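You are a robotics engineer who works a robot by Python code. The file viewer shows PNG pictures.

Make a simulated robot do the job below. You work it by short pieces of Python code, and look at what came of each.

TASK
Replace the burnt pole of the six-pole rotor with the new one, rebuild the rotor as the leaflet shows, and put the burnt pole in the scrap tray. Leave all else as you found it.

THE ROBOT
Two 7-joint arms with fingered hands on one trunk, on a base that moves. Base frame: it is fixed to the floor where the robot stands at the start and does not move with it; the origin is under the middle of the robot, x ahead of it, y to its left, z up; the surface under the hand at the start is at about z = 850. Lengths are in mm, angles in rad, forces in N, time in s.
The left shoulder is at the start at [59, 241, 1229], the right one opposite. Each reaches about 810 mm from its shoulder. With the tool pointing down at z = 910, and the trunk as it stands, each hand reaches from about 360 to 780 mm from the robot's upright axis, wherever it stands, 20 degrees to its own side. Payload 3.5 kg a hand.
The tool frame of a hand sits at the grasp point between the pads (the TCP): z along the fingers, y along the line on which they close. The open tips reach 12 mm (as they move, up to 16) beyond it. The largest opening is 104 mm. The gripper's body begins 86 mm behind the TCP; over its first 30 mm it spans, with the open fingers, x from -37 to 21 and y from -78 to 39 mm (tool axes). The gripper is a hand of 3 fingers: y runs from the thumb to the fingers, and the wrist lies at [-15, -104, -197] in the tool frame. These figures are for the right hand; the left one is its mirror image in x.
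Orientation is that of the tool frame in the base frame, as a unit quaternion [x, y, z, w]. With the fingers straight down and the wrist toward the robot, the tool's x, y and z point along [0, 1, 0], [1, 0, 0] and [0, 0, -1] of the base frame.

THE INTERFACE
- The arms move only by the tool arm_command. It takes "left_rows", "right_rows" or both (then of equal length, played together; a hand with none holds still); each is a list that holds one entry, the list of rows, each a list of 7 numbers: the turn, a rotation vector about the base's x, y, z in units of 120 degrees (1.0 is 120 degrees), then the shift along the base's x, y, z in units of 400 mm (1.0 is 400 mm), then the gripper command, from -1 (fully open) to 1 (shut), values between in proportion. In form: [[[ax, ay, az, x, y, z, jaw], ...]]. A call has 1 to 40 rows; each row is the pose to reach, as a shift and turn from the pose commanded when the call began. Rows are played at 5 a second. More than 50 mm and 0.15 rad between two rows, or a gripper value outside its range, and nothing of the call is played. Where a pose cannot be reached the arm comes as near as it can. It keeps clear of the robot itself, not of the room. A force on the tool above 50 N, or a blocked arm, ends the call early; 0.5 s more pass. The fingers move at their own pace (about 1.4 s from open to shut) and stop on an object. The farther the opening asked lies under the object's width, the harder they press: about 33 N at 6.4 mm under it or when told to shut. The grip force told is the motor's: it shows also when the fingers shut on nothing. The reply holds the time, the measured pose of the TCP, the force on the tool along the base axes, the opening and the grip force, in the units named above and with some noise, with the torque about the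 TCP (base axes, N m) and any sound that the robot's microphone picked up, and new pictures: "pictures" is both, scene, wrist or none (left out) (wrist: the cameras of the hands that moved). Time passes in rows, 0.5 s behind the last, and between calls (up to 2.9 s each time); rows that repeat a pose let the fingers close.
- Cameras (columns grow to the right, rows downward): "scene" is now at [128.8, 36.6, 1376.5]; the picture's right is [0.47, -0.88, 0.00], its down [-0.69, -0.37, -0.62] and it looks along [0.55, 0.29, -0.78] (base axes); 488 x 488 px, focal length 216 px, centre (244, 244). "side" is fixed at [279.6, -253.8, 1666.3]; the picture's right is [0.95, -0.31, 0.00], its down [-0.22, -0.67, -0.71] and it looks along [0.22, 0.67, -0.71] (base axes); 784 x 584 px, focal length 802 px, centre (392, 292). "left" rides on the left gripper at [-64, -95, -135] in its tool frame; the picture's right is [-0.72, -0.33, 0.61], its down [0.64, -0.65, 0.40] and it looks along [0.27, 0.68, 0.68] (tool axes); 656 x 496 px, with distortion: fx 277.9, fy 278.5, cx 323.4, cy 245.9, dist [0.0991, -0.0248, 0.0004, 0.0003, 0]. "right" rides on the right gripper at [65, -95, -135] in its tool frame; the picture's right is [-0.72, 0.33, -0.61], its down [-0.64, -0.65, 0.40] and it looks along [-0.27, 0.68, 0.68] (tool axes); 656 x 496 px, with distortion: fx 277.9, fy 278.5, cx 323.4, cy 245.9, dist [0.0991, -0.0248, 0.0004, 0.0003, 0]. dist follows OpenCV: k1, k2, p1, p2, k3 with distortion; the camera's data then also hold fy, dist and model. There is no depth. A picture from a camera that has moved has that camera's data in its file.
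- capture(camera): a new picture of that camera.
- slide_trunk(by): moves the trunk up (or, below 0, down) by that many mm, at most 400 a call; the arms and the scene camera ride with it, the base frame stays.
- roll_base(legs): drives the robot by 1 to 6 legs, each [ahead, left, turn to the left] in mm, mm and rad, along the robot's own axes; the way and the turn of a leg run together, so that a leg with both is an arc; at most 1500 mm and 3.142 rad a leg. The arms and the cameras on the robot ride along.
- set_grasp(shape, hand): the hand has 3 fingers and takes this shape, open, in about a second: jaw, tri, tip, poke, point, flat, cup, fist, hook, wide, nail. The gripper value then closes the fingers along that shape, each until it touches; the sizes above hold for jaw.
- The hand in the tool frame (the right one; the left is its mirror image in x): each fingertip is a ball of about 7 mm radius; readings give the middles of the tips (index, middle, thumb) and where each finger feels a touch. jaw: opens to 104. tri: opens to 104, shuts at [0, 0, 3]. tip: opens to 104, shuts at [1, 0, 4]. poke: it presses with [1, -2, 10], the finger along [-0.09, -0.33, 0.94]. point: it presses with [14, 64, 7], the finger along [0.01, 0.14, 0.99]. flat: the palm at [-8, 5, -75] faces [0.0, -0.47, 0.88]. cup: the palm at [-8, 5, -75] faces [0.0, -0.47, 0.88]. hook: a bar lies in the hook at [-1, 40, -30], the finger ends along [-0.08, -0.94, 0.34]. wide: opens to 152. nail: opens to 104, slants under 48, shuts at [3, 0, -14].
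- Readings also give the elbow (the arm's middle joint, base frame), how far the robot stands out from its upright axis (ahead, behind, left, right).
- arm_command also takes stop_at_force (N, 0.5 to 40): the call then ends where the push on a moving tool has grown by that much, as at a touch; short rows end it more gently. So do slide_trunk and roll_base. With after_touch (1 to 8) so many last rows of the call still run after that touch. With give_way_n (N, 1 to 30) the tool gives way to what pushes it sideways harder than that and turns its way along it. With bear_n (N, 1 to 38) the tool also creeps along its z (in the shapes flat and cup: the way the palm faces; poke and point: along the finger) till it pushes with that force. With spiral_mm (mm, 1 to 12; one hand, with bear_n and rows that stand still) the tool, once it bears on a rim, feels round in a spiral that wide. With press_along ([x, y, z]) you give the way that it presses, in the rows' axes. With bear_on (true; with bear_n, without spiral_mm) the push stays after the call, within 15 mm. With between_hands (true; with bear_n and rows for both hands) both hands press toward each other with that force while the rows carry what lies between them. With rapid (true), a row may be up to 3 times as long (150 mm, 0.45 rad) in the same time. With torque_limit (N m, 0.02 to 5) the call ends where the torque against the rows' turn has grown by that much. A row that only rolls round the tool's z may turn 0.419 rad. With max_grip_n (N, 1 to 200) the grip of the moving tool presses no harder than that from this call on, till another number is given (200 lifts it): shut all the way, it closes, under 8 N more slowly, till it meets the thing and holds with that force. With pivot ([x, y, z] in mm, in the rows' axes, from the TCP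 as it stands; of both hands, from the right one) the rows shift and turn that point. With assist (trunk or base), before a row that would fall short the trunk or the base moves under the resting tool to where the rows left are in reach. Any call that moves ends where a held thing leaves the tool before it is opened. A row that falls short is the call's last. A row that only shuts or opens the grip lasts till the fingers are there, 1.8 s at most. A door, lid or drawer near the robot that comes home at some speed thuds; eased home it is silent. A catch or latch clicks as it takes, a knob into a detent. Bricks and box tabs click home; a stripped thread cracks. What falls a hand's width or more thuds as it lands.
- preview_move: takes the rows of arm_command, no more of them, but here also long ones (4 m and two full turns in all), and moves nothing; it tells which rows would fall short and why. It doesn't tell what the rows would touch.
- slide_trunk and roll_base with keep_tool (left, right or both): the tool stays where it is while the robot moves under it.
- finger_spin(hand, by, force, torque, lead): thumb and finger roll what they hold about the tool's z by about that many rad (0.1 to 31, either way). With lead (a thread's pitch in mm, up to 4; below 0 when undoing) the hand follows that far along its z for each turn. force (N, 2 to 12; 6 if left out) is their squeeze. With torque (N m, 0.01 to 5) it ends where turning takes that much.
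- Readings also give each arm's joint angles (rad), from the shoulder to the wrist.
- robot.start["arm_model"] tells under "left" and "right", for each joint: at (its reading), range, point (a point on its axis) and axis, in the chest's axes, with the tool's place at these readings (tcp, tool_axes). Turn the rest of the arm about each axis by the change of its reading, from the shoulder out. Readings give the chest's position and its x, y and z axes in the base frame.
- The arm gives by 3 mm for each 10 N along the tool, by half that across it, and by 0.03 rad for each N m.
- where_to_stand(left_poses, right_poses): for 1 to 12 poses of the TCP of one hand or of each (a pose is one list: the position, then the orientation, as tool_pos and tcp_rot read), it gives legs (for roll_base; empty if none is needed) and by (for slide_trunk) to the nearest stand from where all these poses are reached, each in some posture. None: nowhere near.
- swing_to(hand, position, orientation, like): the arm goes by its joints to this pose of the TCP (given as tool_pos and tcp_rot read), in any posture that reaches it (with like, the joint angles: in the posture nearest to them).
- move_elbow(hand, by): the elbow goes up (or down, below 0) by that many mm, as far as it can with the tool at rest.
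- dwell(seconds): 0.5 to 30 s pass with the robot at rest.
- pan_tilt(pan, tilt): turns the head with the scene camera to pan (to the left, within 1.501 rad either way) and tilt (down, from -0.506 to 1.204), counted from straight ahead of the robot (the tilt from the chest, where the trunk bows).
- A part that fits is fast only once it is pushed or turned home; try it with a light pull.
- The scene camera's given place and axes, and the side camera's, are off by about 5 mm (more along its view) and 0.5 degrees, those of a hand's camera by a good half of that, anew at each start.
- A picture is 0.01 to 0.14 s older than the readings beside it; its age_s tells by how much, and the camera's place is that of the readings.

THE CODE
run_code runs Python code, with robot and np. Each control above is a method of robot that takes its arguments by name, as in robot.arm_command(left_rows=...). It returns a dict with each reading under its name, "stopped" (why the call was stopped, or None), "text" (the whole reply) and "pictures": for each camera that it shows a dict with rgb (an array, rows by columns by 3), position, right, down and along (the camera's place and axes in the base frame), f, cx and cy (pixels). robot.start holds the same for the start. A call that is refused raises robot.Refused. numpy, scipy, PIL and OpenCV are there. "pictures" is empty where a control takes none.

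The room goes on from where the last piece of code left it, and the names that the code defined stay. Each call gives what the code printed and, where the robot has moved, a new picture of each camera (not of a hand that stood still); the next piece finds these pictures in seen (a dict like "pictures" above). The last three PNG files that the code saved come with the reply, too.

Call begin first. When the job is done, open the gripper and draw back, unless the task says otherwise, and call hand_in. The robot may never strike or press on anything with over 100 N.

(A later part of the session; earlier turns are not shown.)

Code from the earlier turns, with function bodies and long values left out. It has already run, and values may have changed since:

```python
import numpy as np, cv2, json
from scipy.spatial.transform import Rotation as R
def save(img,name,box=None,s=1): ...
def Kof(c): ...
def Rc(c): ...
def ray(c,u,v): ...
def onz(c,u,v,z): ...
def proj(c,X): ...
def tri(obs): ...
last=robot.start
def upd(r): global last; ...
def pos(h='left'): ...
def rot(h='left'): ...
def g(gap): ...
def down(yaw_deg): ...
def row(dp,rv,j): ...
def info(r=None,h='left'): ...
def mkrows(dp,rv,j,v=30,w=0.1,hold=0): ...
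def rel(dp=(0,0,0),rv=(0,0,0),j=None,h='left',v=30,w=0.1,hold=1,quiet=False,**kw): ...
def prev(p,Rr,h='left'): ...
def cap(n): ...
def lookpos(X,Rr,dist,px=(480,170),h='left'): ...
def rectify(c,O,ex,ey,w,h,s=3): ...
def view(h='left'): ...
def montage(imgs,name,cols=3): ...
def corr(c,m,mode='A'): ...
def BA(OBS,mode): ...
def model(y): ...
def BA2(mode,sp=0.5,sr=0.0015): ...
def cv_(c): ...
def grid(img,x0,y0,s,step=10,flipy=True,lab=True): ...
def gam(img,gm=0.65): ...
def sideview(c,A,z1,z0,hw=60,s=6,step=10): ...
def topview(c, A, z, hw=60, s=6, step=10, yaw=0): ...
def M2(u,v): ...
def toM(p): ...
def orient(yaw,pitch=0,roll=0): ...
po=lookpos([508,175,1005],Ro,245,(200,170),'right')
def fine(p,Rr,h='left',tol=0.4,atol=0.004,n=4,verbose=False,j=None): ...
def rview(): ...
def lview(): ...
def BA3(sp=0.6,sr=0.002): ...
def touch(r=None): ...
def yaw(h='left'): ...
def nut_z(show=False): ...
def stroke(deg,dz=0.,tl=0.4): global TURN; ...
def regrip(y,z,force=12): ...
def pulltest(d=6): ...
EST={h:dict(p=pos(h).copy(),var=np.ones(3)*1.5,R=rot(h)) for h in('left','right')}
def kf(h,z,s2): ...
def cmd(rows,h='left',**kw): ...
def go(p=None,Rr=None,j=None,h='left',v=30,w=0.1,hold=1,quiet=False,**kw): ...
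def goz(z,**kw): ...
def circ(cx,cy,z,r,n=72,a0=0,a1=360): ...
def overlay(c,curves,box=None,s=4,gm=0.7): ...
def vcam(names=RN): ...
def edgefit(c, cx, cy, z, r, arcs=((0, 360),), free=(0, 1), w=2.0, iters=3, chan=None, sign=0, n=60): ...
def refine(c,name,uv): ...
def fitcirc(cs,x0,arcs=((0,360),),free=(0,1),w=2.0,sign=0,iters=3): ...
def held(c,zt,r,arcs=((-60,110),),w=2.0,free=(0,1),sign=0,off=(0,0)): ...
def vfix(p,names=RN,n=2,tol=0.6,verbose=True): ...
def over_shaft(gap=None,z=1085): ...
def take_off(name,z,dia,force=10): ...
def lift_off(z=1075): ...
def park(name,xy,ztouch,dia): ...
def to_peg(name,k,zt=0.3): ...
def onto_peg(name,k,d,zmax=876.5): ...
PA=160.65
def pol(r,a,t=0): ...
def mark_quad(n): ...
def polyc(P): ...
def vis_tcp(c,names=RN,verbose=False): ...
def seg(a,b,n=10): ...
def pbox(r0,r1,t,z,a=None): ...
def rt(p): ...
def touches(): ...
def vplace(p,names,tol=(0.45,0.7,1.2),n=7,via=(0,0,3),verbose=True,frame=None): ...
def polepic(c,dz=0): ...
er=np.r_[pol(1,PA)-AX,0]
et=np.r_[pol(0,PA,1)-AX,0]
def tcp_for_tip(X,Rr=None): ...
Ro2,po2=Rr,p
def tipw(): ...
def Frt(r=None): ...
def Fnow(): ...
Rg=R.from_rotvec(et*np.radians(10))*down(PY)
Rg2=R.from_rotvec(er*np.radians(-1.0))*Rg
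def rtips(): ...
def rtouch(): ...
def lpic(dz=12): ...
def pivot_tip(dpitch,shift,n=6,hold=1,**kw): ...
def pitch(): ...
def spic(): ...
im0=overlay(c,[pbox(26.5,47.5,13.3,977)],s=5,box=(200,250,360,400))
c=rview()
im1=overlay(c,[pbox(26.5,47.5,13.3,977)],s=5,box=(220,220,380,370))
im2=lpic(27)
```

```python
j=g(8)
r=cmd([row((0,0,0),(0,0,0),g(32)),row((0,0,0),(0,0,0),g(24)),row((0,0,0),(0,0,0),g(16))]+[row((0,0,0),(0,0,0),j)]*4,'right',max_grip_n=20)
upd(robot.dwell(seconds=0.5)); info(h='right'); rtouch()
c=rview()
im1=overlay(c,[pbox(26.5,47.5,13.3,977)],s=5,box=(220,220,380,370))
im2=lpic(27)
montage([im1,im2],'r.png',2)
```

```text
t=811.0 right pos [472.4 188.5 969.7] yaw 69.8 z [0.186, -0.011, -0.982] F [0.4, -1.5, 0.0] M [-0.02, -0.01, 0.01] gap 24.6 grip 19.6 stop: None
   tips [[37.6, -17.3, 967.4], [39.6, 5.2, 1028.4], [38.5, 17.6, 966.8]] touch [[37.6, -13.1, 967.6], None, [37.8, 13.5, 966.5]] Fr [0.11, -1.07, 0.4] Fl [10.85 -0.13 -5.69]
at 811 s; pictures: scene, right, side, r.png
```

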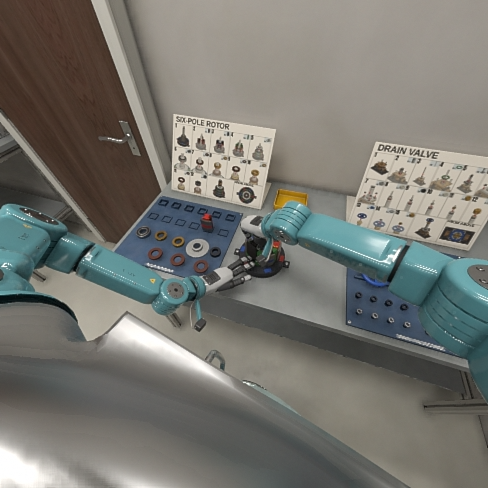

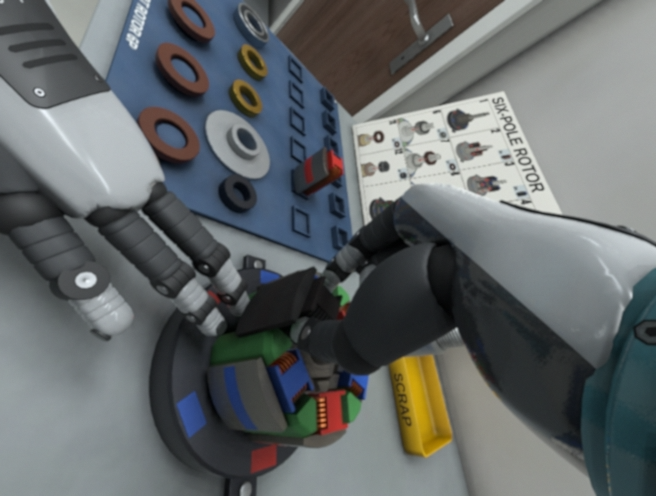

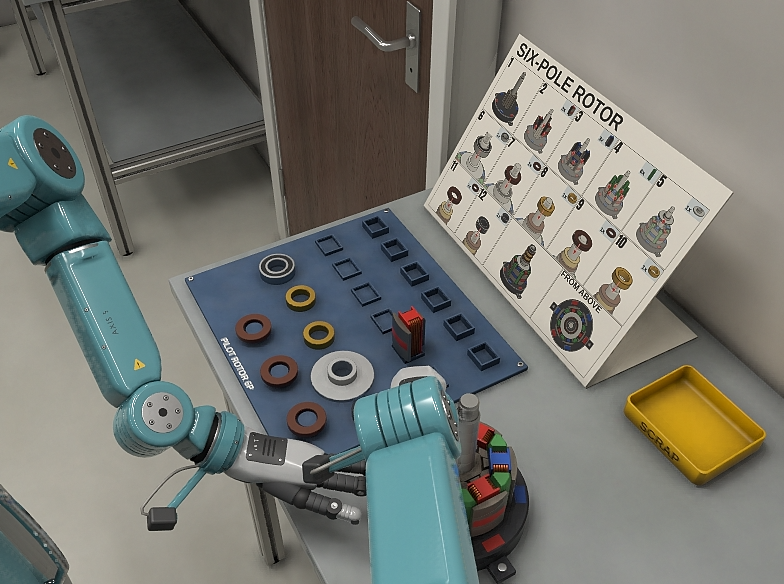

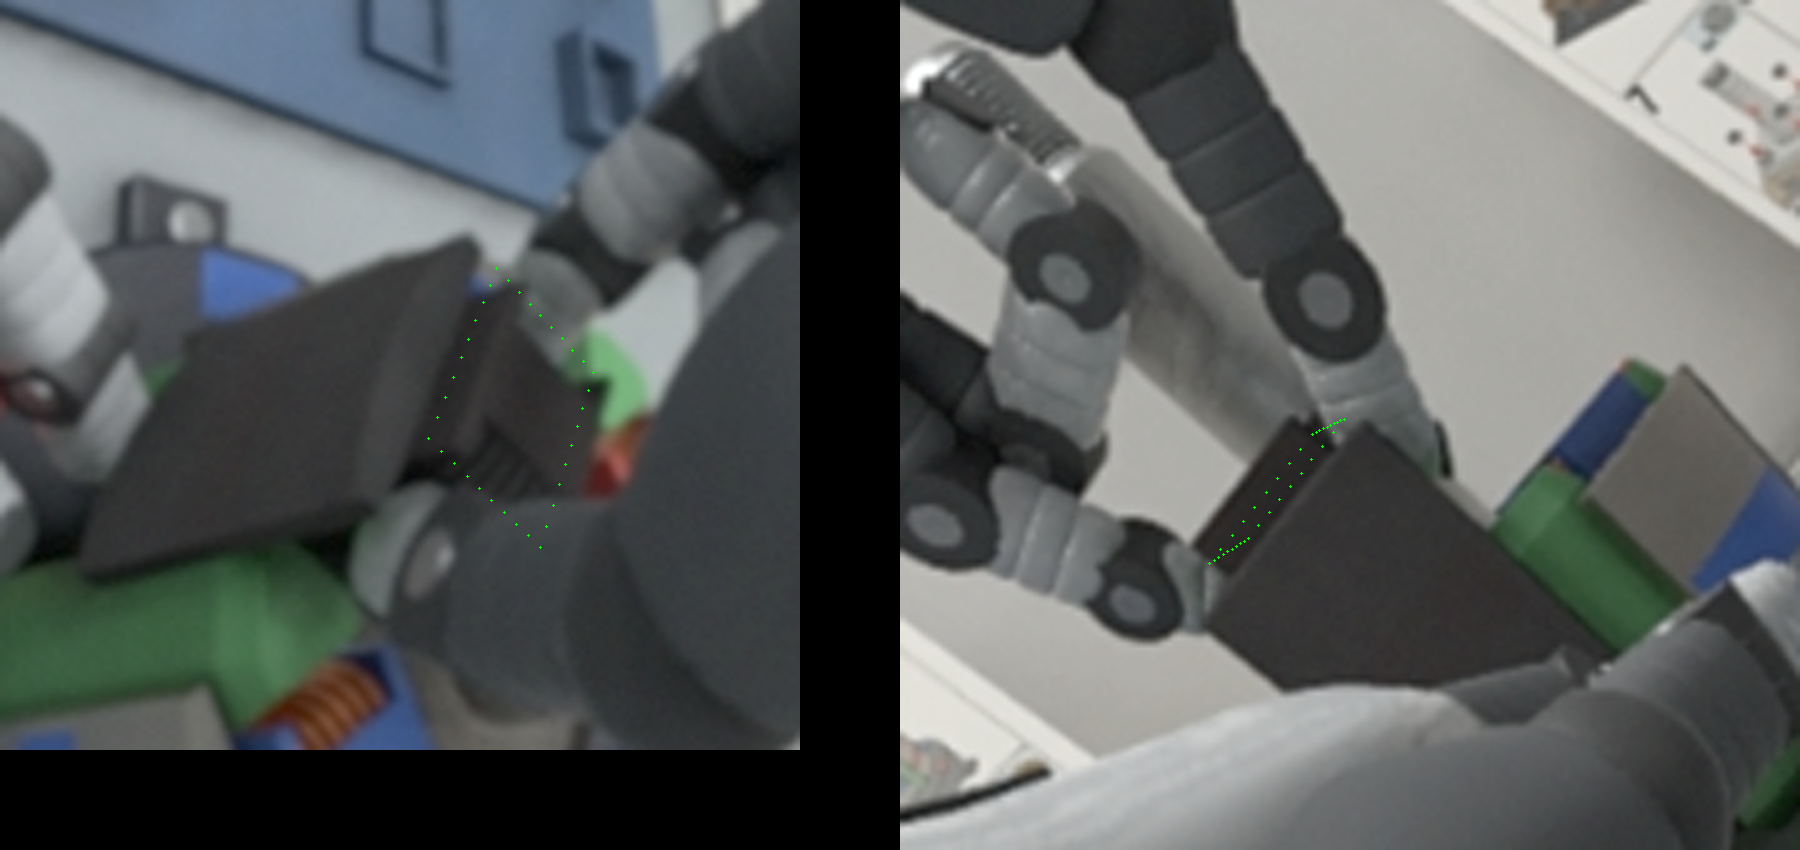

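```python
print(er,et)
rel(er*8,v=2,quiet=True)
upd(robot.dwell(seconds=0.5)); rtouch()
rel(er*22,v=6,quiet=True)
upd(robot.dwell(seconds=0.5)); rtouch(); info(h='right'); info()
c=rview()
im1=overlay(c,[pbox(26.5,47.5,13.3,977)],s=5,box=(190,220,380,390))
c2=lview()
im2=overlay(c2,[pbox(26.5,47.5,13.3,977)],s=4,box=(130,40,370,260))
montage([im1,im2],'r.png',2)
```

```text
[-0.94  0.33  0.  ] [-0.33 -0.94  0.  ]
   tips [[36.6, -16.2, 968.5], [38.5, 6.4, 1029.5], [37.5, 18.7, 967.8]] touch [[36.3, -12.6, 969.1], None, [37.5, 15.1, 967.7]] Fr [1.32, -0.47, 1.41] Fl [ 1.46  0.07 -5.59]
!! estimate off [335.38 225.7  857.93] [342.5 224.4 858.3]
   tips [[36.9, -17.1, 967.1], [38.8, 5.6, 1028.1], [37.8, 17.8, 966.4]] touch [[36.9, -12.9, 966.8], None, [37.1, 13.8, 966.8]] Fr [-0.85, -0.11, -0.03] Fl [0.04 0.14 0.07]
t=815.0 right pos [473.  188.  969.4] yaw 69.7 z [0.186, -0.01, -0.982] F [0.4, 0.5, 0.8] M [-0.01, 0.01, -0.01] gap 24.5 grip 20.2 stop: None
t=815.0 left pos [342.5 224.4 858.2] yaw -19.5 z [0.331, -0.11, -0.937] F [-0.6, 0.1, 0.0] M [-0.03, -0.01, 0.02] gap 0.2 grip 0.1 stop: None
at 815 s; pictures: scene, left, side, r.png
```

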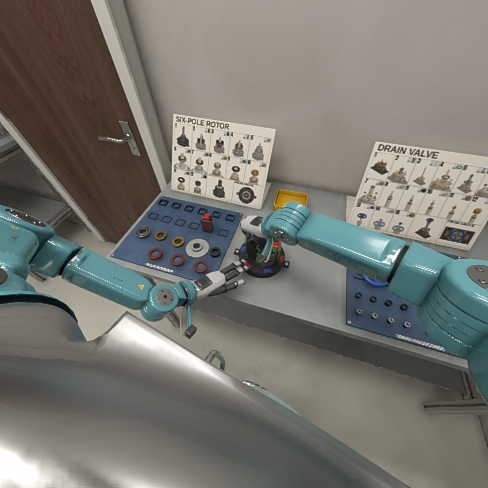

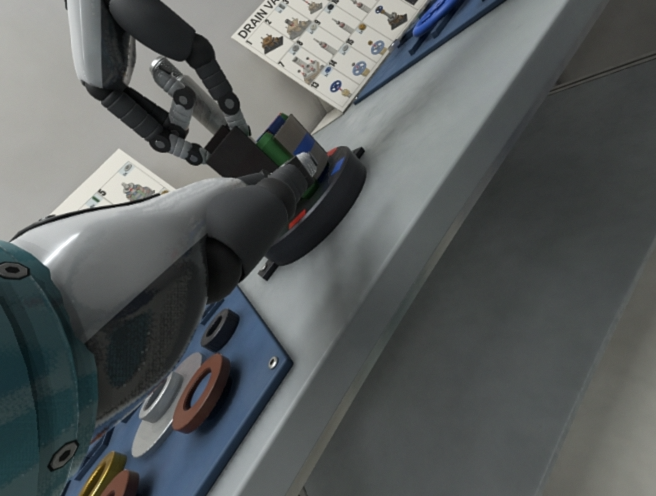

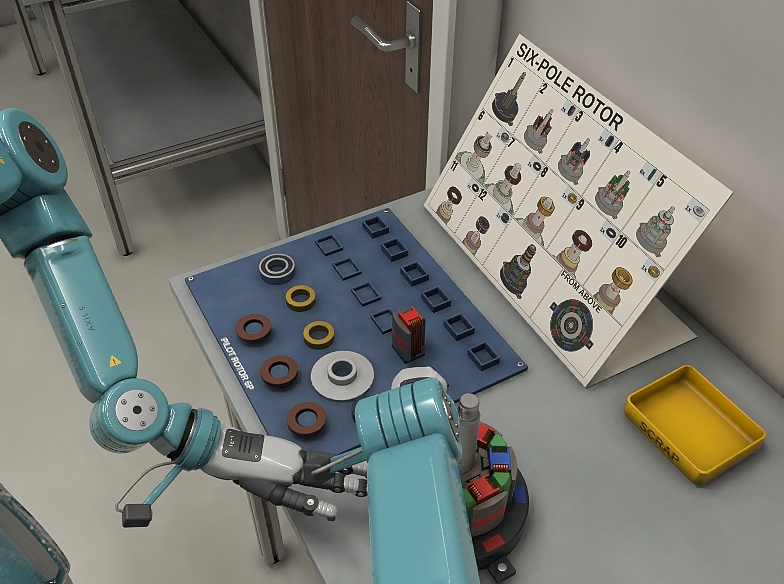

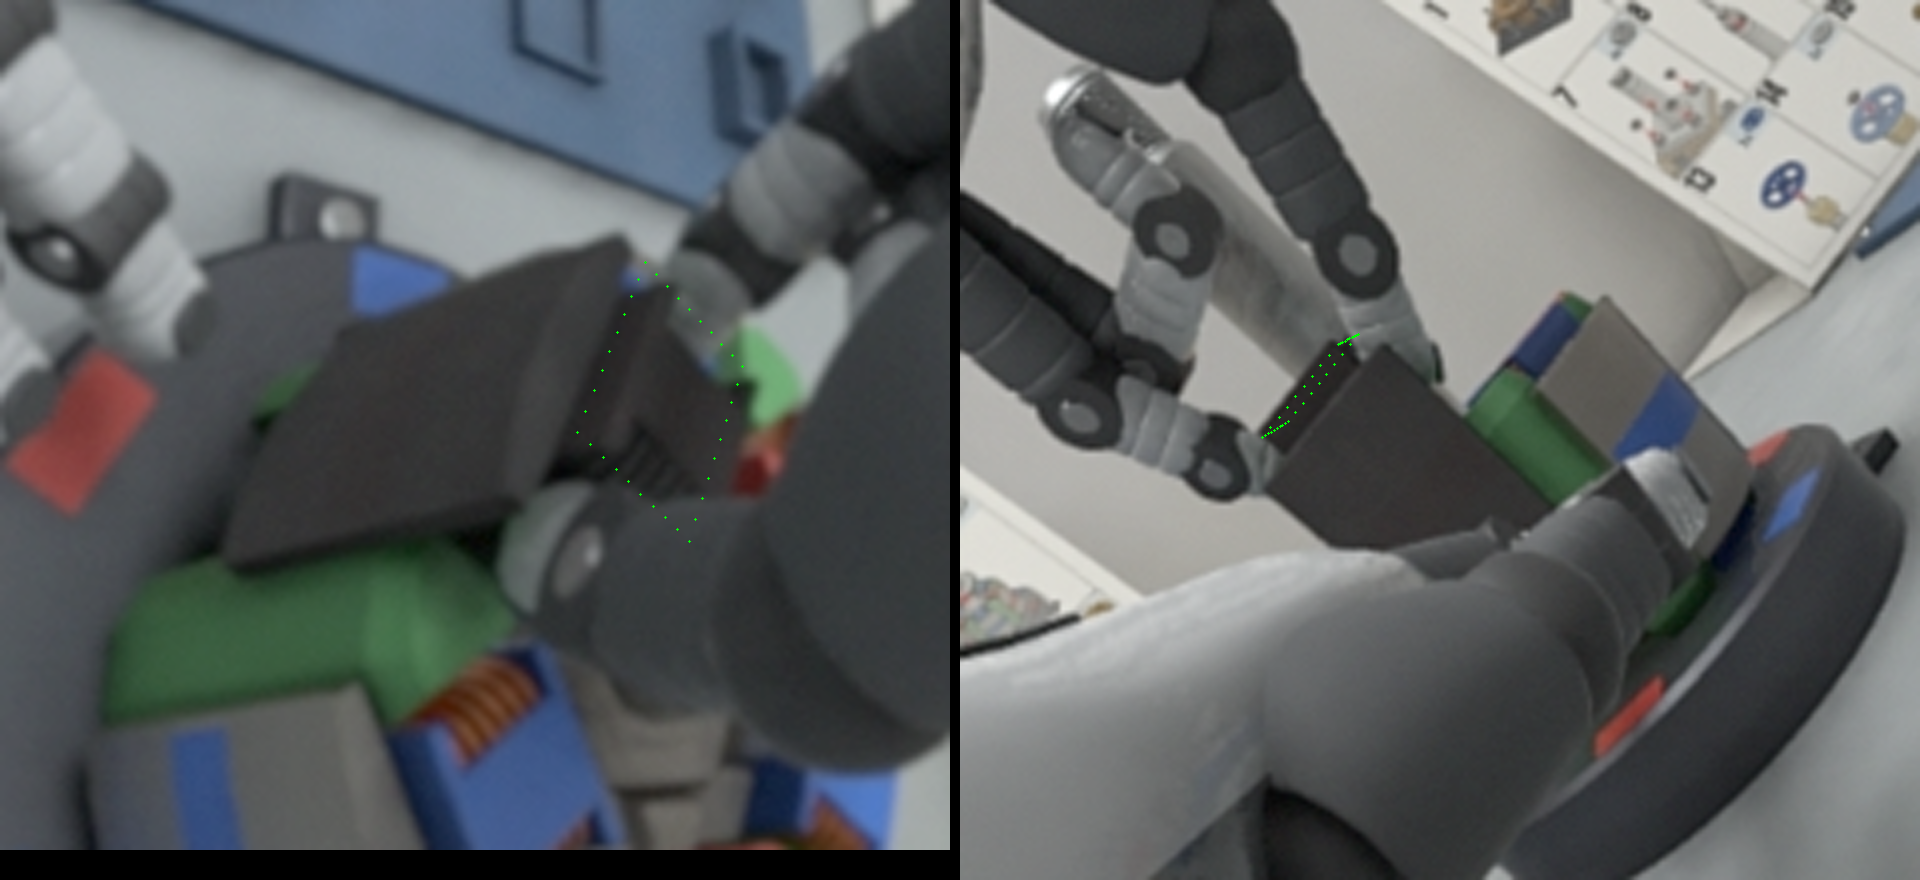

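```python
ims=[]
for k in range(3):
    r=rel((0,0,8),h='right',v=3,stop_at_force=10,quiet=True)
    upd(robot.dwell(seconds=0.5)); print(r['stopped'],rt(pos('right')).round(1)); rtouch()
    if r['stopped']: break
c=rview()
im1=overlay(c,[pbox(26.5,47.5,13.3,977+24)],s=5,box=(190,220,380,410))
c2=lview()
im2=overlay(c2,[pbox(26.5,47.5,13.3,977+24)],s=4,box=(130,40,370,260))
montage([im1,im2],'r.png',2)
```

```text
None [ 38.    0.  977.1]
   tips [[37.5, -16.7, 974.8], [39.4, 5.9, 1035.8], [38.4, 18.2, 974.1]] touch [[37.2, -12.7, 974.5], None, [38.0, 13.9, 974.5]] Fr [-0.58, 0.43, -3.11] Fl [-0.29 -0.28  0.25]
None [ 37.7   0.  985.8]
   tips [[37.3, -16.6, 983.5], [39.1, 5.9, 1044.5], [38.1, 18.2, 982.8]] touch [[37.5, -13.2, 983.2], None, [37.9, 14.5, 981.2]] Fr [-0.27, 0.26, -3.45] Fl [-0.25 -0.19  0.07]
None [ 38.2  -1.7 993.3]
   tips [[37.8, -18.4, 991.0], [39.6, 4.2, 1052.0], [38.6, 16.4, 990.3]] touch [[37.5, -13.9, 991.0], None, [37.8, 13.0, 989.9]] Fr [0.17, 0.11, -3.8] Fl [-0.2  -0.29 -0.1 ]
at 820 s; pictures: scene, right, side, r.png
```

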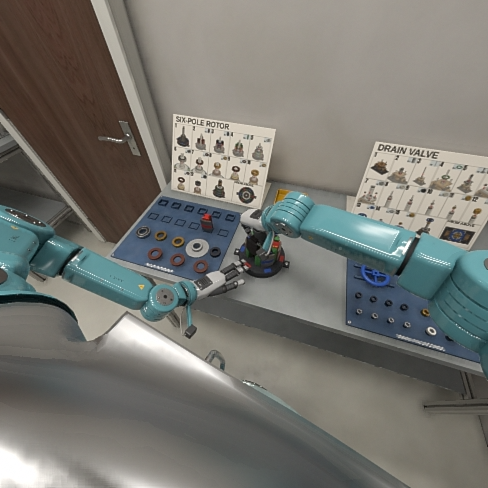

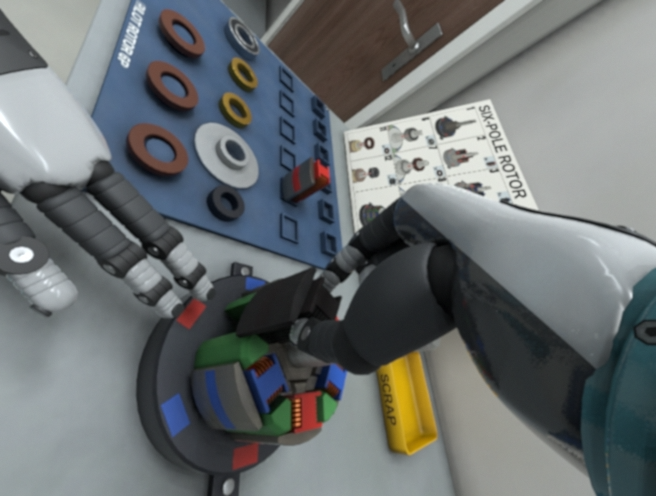

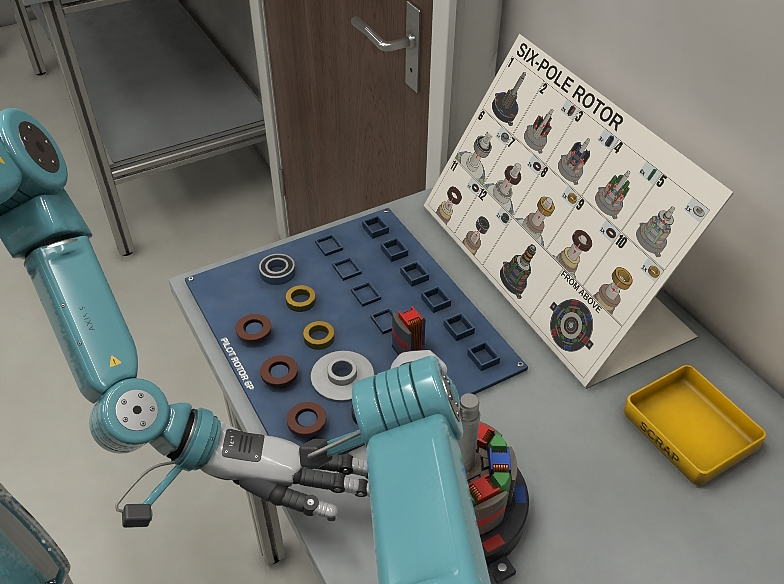

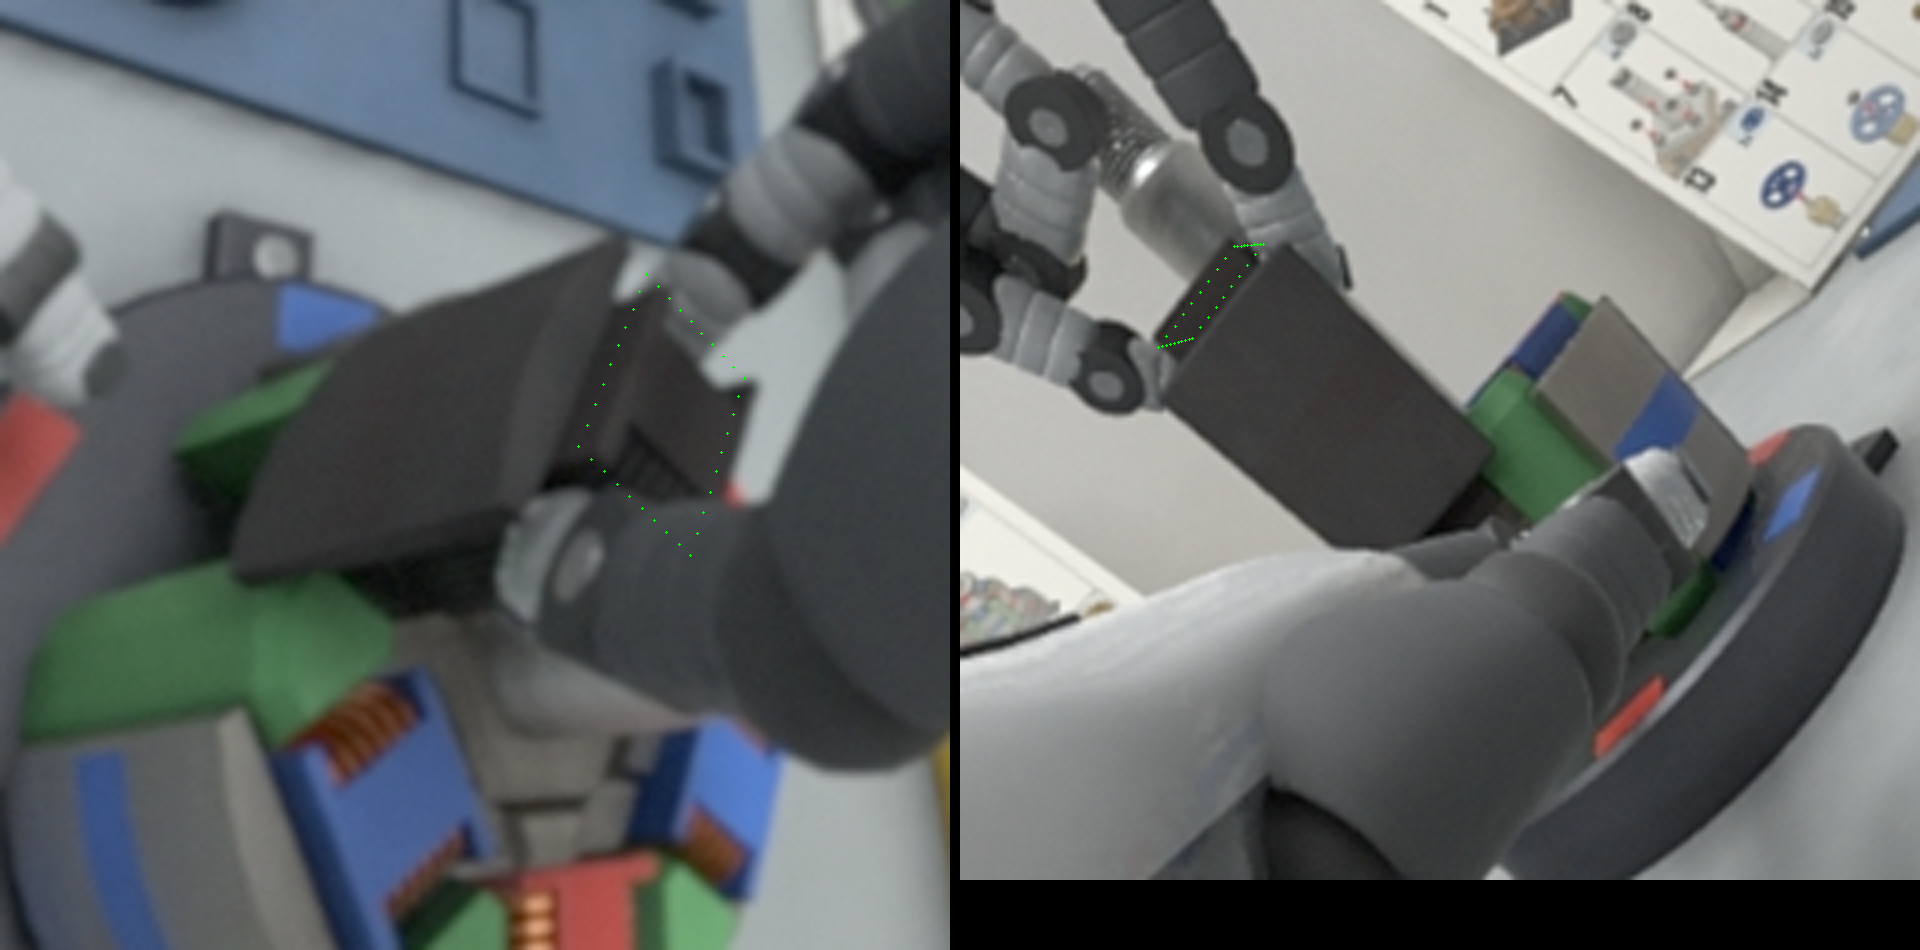

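```python
for k in range(3):
    r=rel((0,0,10),h='right',v=2.5,stop_at_force=6,quiet=True)
    upd(robot.dwell(seconds=0.5)); print(r['stopped'],rt(pos('right')).round(1)); rtouch()
    if r['stopped']: break
c=rview()
im1=overlay(c,[pbox(26.5,47.5,13.3,977+54)],s=5,box=(190,220,380,410))
c2=lview()
im2=overlay(c2,[pbox(26.5,47.5,13.3,977+54)],s=4,box=(110,20,350,260))
montage([im1,im2],'r.png',2)
```

```text
None [  38.6   -0.7 1003.8]
   tips [[38.2, -17.4, 1001.5], [40.0, 5.2, 1062.5], [39.0, 17.4, 1000.8]] touch [[38.5, -13.3, 1001.4], None, [38.5, 13.9, 999.6]] Fr [-0.07, -0.02, -3.28] Fl [0.35 0.25 0.3 ]
None [  39.    -1.5 1013.1]
   tips [[38.5, -18.1, 1010.8], [40.4, 4.5, 1071.8], [39.3, 16.7, 1010.1]] touch [[37.8, -13.2, 1011.0], None, [39.4, 13.8, 1008.4]] Fr [-0.07, -0.07, -3.33] Fl [-0.57 -0.15  0.03]
None [  39.9   -0.2 1022.8]
   tips [[39.5, -16.8, 1020.5], [41.3, 5.7, 1081.5], [40.3, 18.0, 1019.8]] touch [[39.6, -13.0, 1020.4], None, [39.1, 13.2, 1018.5]] Fr [-0.11, 0.11, -3.86] Fl [-0.05 -0.06 -0.15]
at 825 s; pictures: scene, right, side, r.png
```

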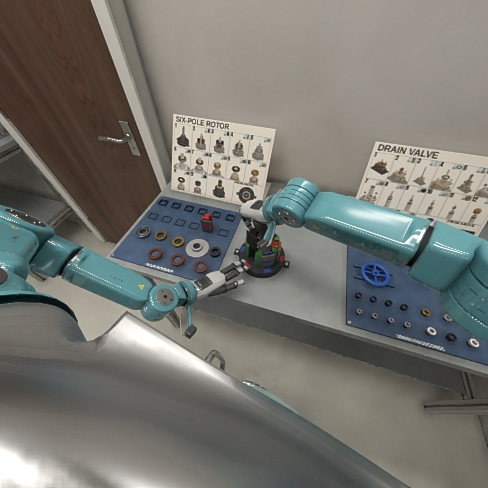

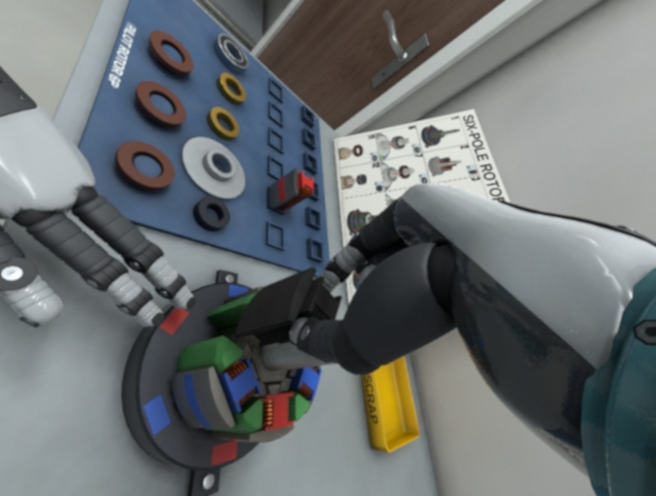

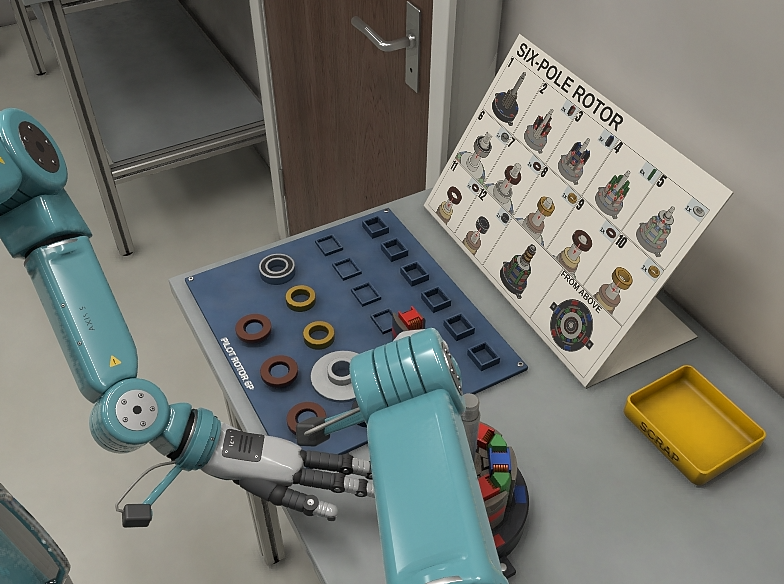

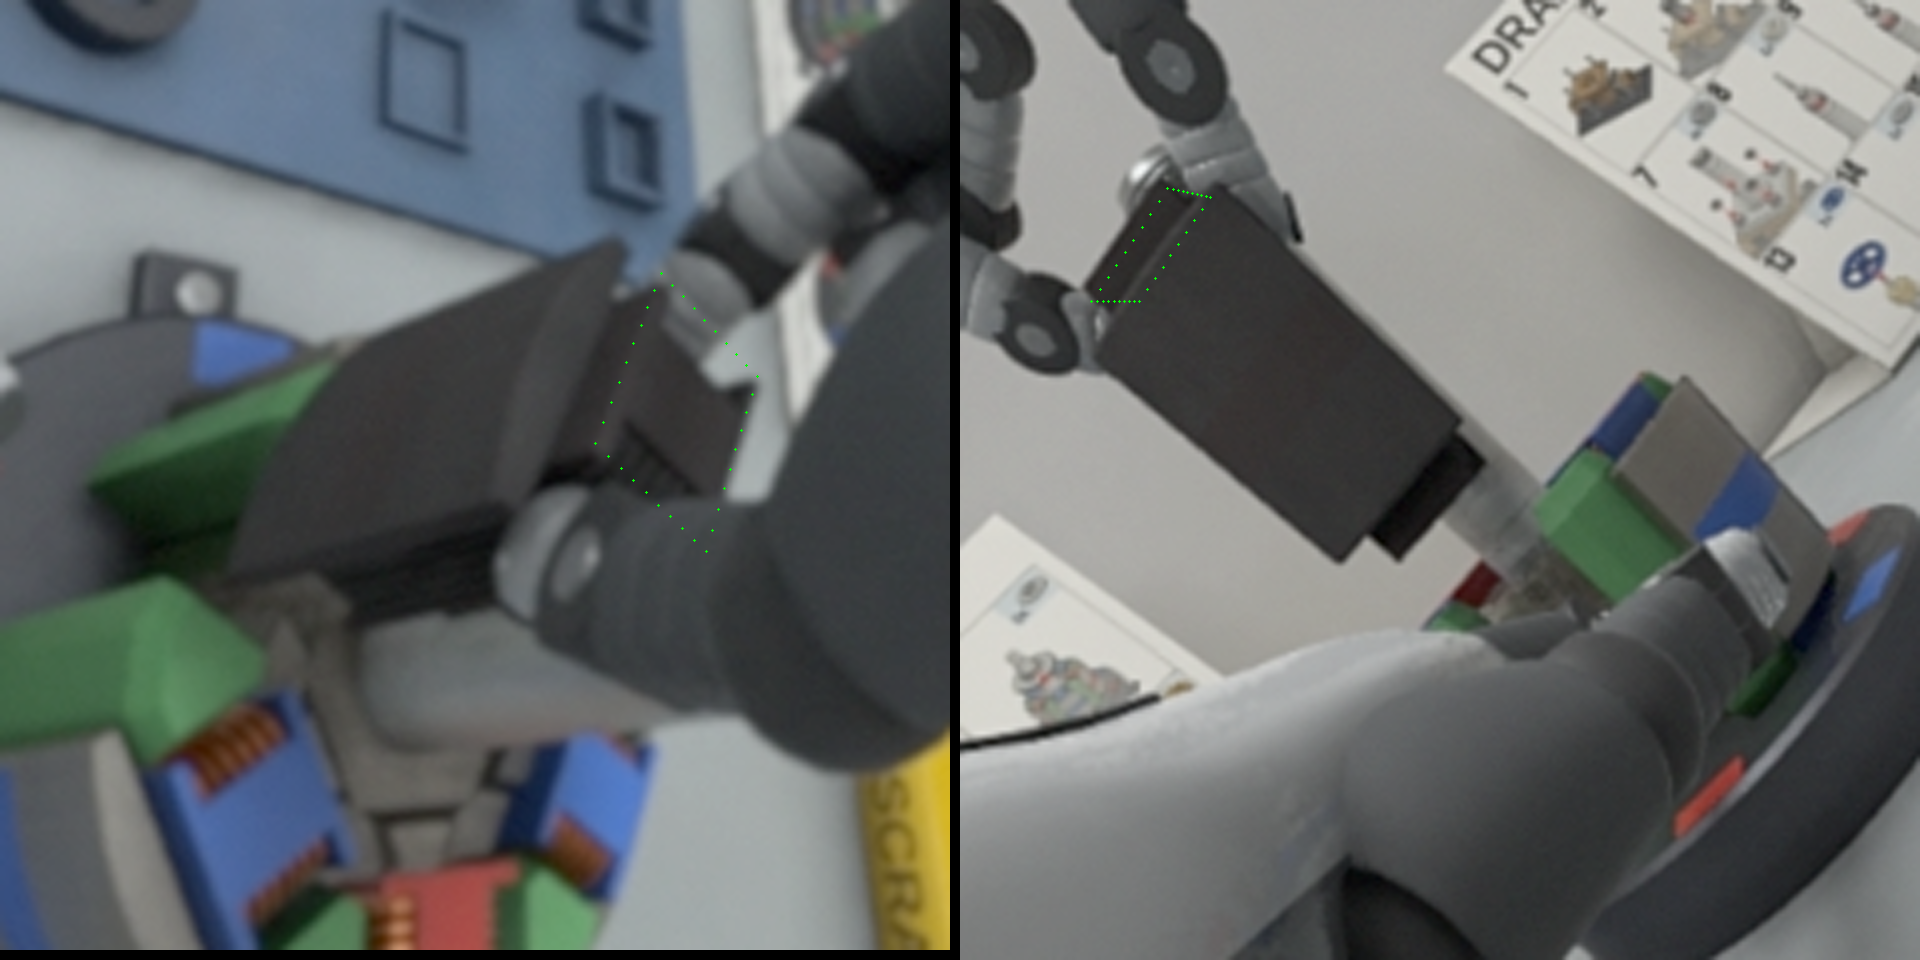

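```python
print(po,po2)
rel(er*20+[0,0,20],h='right',v=8,stop_at_force=5)
Rb=EST['right']['R']
Rz=lambda a:R.from_euler('z',a,degrees=True)
go((455,90,1043),Rz(-25)*Rb,h='right',v=15,w=0.06)
print(prev((610,10,1000),Rz(-60)*Rb,'right'))
go((540,30,1030),Rz(-50)*Rb,h='right',v=15,w=0.06)
upd(robot.dwell(seconds=0.5)); rtouch(); print(last['right_joint angles'])
```

```text
[ 584.82   62.02 1001.42] [504.68  71.26 936.99]
t=827.2 right pos [ 449.8  194.3 1043.6] yaw 69.7 z [0.186, -0.01, -0.982] F [-1.0, 0.6, -3.4] M [0.01, -0.01, 0.0] gap 23.8 grip 20.2 stop: None
t=829.3 right pos [ 453.5   90.2 1042.9] yaw 44.5 z [0.16, -0.083, -0.984] F [0.5, 0.2, -3.2] M [0.02, 0.01, 0.01] gap 23.8 grip 20.1 stop: None
every row is in reach
right fingertips at the last pose, as now bent (base frame): [[627.0, 12.0, 999.0], [605.0, 11.0, 1060.0], [592.0, 5.0, 998.0]]
t=831.3 right pos [ 539.5   30.4 1031. ] yaw 19.7 z [0.106, -0.143, -0.984] F [0.5, -0.2, -4.0] M [0.02, -0.02, -0.01] gap 23.8 grip 19.6 stop: None
   tips [[-90.2, 115.8, 1028.9], [-72.1, 129.2, 1089.9], [-63.7, 139.3, 1027.8]] touch [[-87.7, 118.4, 1029.2], None, [-66.1, 135.4, 1028.2]] Fr [0.24, 0.51, -3.93] Fl [0.21 0.1  0.19]
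[1.422, 0.134, -1.639, 1.461, -2.466, 1.246, -2.037]
at 832 s; pictures: scene, right, side
```

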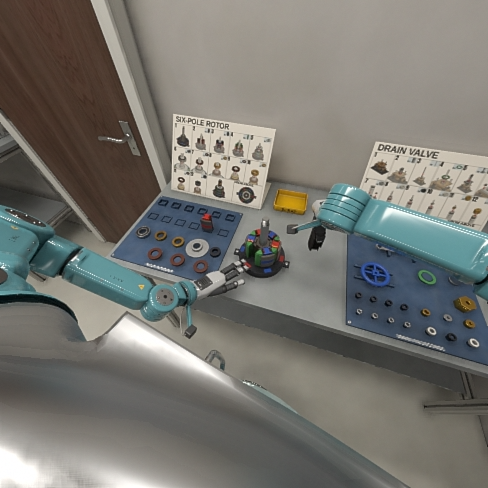

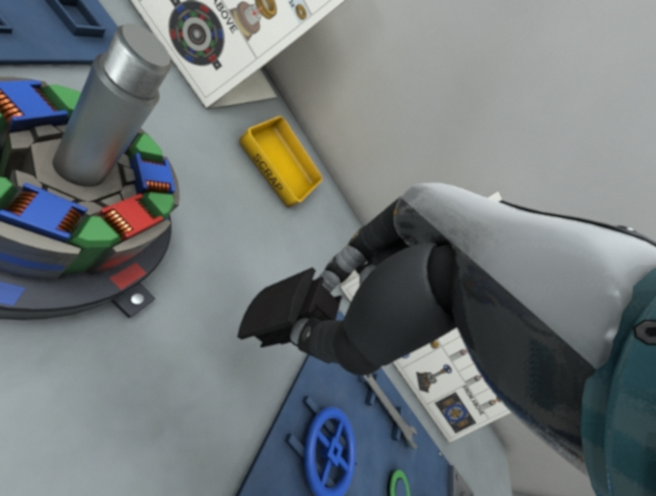

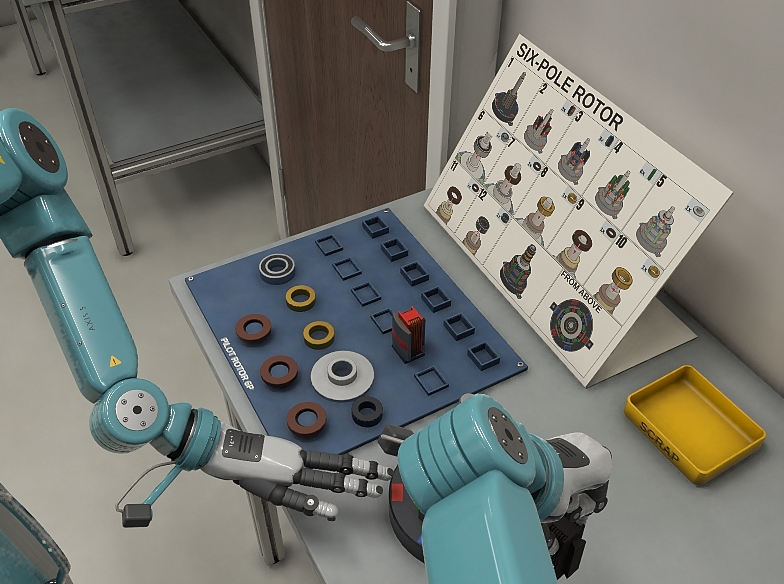

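```python
Rpark=Rz(-55)*Rb
go((640,40,1000),Rpark,h='right',v=15,w=0.06)
go((640,40,930),Rpark,h='right',v=10,stop_at_force=4)
r=rel((0,0,-22),h='right',v=1.5,stop_at_force=3)
upd(robot.dwell(seconds=0.5)); info(h='right'); print(last['right_mean force'],last['right_touch'])
c=robot.capture(camera='side')['pictures']['side']; save(c,'side.png',box=(500,400,784,584),s=4)
c=rview(); save(c,'r.png',box=(180,200,420,400),s=4)
```

```text
t=833.6 right pos [ 640.6   41.6 1000.3] yaw 14.9 z [0.091, -0.159, -0.983] F [0.0, 0.4, -3.5] M [-0.01, 0.02, 0.01] gap 23.6 grip 20.1 stop: None
!! estimate off [640.  40. 930.] [638.8  38.5 946.1]
t=836.2 right pos [638.8  38.5 946.1] yaw 14.7 z [0.094, -0.158, -0.983] F [-0.7, 0.1, -3.7] M [-0.06, 0.0, 0.0] gap 23.6 grip 20.2 stop: None
!! estimate off [638.8  38.5 924.1] [634.4  38.5 934.8]
t=838.7 right pos [634.4  38.5 934.8] yaw 14.8 z [0.105, -0.154, -0.982] F [0.0, -0.8, -4.2] M [0.03, 0.01, -0.05] gap 23.6 grip 19.7 stop: None
t=839.2 right pos [633.3  39.  933.6] yaw 14.7 z [0.102, -0.155, -0.983] F [-0.1, 0.5, -4.0] M [-0.05, 0.02, -0.01] gap 23.6 grip 20.5 stop: None
[0.04, -0.16, -3.5] [[0.1, 13.7, 2.7], None, [0.7, -13.6, 3.7]]
at 839 s; pictures: scene, right, side, side.png, r.png
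```

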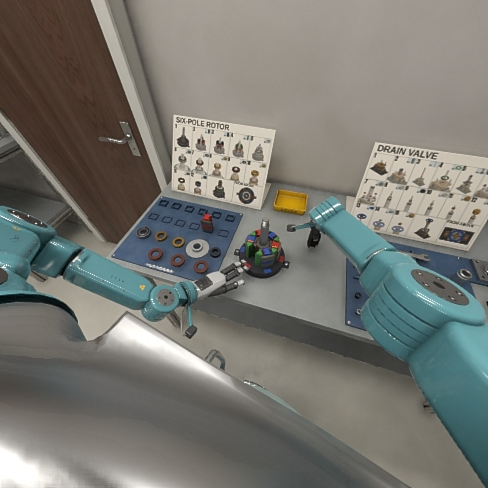

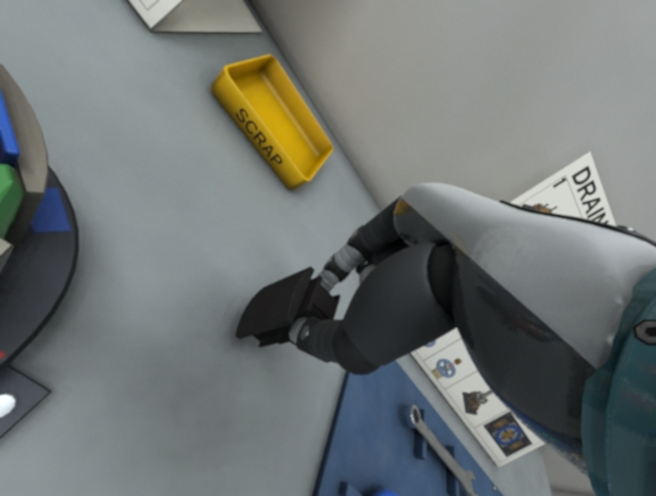

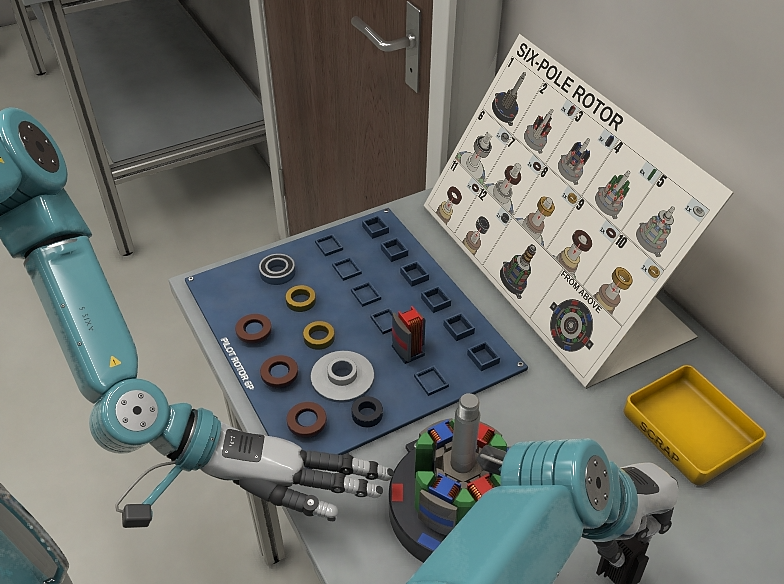

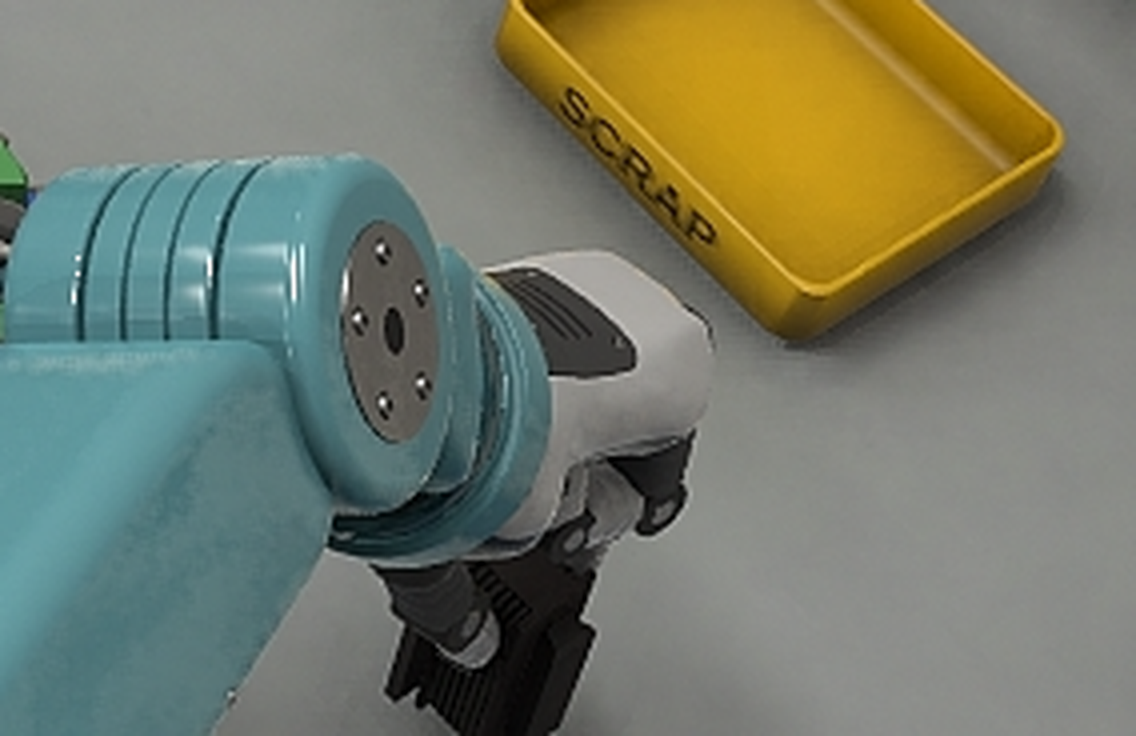

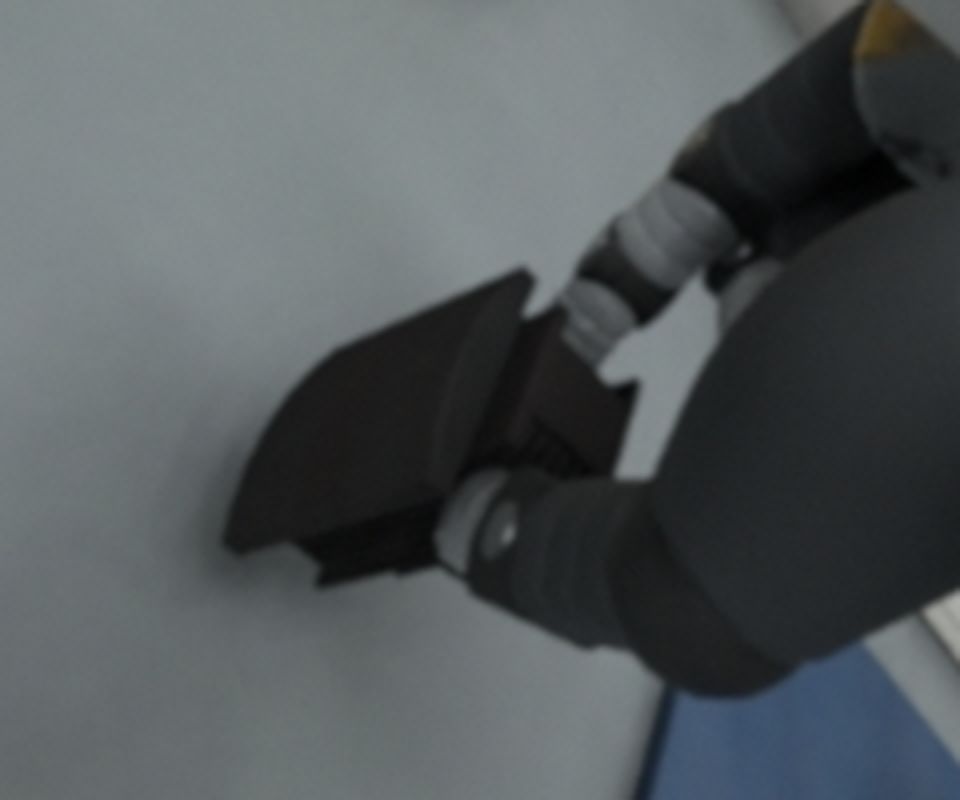

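```python
print(last['chest position'],last['trunk travel left (down, up)'],last['left_joint angles'])
print(prev(pos()+er*15+[0,0,150],None,'left'))
rel(er*15+[0,0,30],v=10,stop_at_force=5)
rel((0,0,120),v=20)
rel((0,0,40),h='right',v=15)
r=upd(robot.slide_trunk(by=-90,keep_tool='both')); print(r['text'][:600])
for h in('left','right'): EST[h]['p']=pos(h).copy(); EST[h]['var']=np.ones(3)*1.5; info(h=h)
print(last['chest position'],last['left_joint angles'],last['right_joint angles'])
print(prev((640,40,914),Rpark,'right'))
```

```text
[19.4, 0.3, 1326.6] [-419.0, 335.0] [0.658, 1.096, -1.772, 2.023, -0.799, -0.822, 1.925]
Traceback (most recent call last):
  File "code91", line 2, in <module>
    print(prev(pos()+er*15+[0,0,150],None,'left'))
          ~~~~^^^^^^^^^^^^^^^^^^^^^^^^^^^^^^^^^^^
  File "code3", line 38, in prev
    dp=np.array(p,float)-pos(h); rv=(Rr*rot(h).inv()).as_rotvec()
                                     ~~^~~~~~~~~~~~~
TypeError: unsupported operand type(s) for *: 'NoneType' and 'scipy.spatial.transform._rotation.Rotation'
at 839 s; pictures: none, as the robot has not moved
```

```python
print(prev(pos()+er*15+[0,0,150],rot(),'left'))
rel(er*15+[0,0,30],v=10,stop_at_force=5)
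rel((0,0,120),v=20)
rel((0,0,40),h='right',v=15)
r=upd(robot.slide_trunk(by=-90,keep_tool='both')); print(r['text'][:300])
for h in('left','right'): EST[h]['p']=pos(h).copy(); EST[h]['var']=np.ones(3)*1.5; info(h=h)
print(last['chest position'],last['left_joint angles'],last['right_joint angles'])
print(prev((640,40,914),Rpark,'right'))
```

```text
left hand would fall short: row 4 (row 4: joint 4 at its end (1 is at the shoulder); short by 13.0 mm and 0.0 rad; the last pose is in reach with the trunk moved by 50.0 mm; with assist the robot looks for a place from which the rows are in reach)
left fingertips at the last pose, as now bent (base frame): [[401.0, 190.0, 1066.0], [418.0, 208.0, 1064.0], [349.0, 179.0, 1072.0]]
t=841.0 left pos [326.7 228.3 888.3] yaw -19.4 z [0.33, -0.111, -0.937] F [-0.2, 0.2, 1.3] M [0.01, 0.0, 0.04] gap 0.2 grip 0.1 stop: None
!! estimate off [ 327.59  228.88 1008.3 ] [327.8 227.4 992.9]
t=842.7 left pos [327.8 227.4 992.9] yaw -19.4 z [0.33, -0.111, -0.937] F [-0.1, -0.6, 0.2] M [-0.01, 0.01, 0.0] gap 0.2 grip 0.1 stop: None
t=844.0 right pos [634.1  39.1 974.2] yaw 14.6 z [0.104, -0.154, -0.982] F [0.0, -0.5, -3.0] M [-0.02, -0.02, 0.03] gap 23.5 grip 20.2 stop: None
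t: 844.4
left_tool_pos: [328.0, 227.2, 992.9]
left_tcp_rot: [0.803, 0.569, 0.105, 0.144]
left_force: [-0.1, -0.4, -0.7]
left_moment: [0.0, -0.02, 0.01]
left_finger_gap: 0.2
left_grip_force: 0.0
left_shape: flat
left_fingertips: [[-11.9, 97.5, -25.2], [10.6, 105.9, -20.3], [-40.3, 56.3, -46.9]]
left_
t=844.4 left pos [328.  227.2 992.9] yaw -19.4 z [0.332, -0.112, -0.936] F [-0.1, -0.4, -0.7] M [0.0, -0.02, 0.01] gap 0.2 grip 0.0 stop: None
t=844.4 right pos [634.   39.3 974.2] yaw 14.6 z [0.104, -0.154, -0.982] F [-0.6, -0.2, -3.6] M [0.0, -0.02, -0.03] gap 23.5 grip 19.8 stop: None
[17.8, -0.4, 1326.9] [0.791, 1.398, -1.679, 2.508, -0.445, -0.869, 1.6] [1.3, -0.213, -1.593, 0.574, -2.429, 0.878, -2.33]
right hand would fall short: row 2 (row 2: joint 2 at its end (1 is at the shoulder); short by 30.0 mm and 0.0 rad; the last pose is in reach with the trunk moved by -150.0 mm; with assist the robot looks for a place from which the rows are in reach)
right fingertips at the last pose, as now bent (base frame): [[657.0, 43.0, 911.0], [635.0, 40.0, 972.0], [623.0, 36.0, 910.0]]
at 844 s; pictures: scene, right, left, side
```

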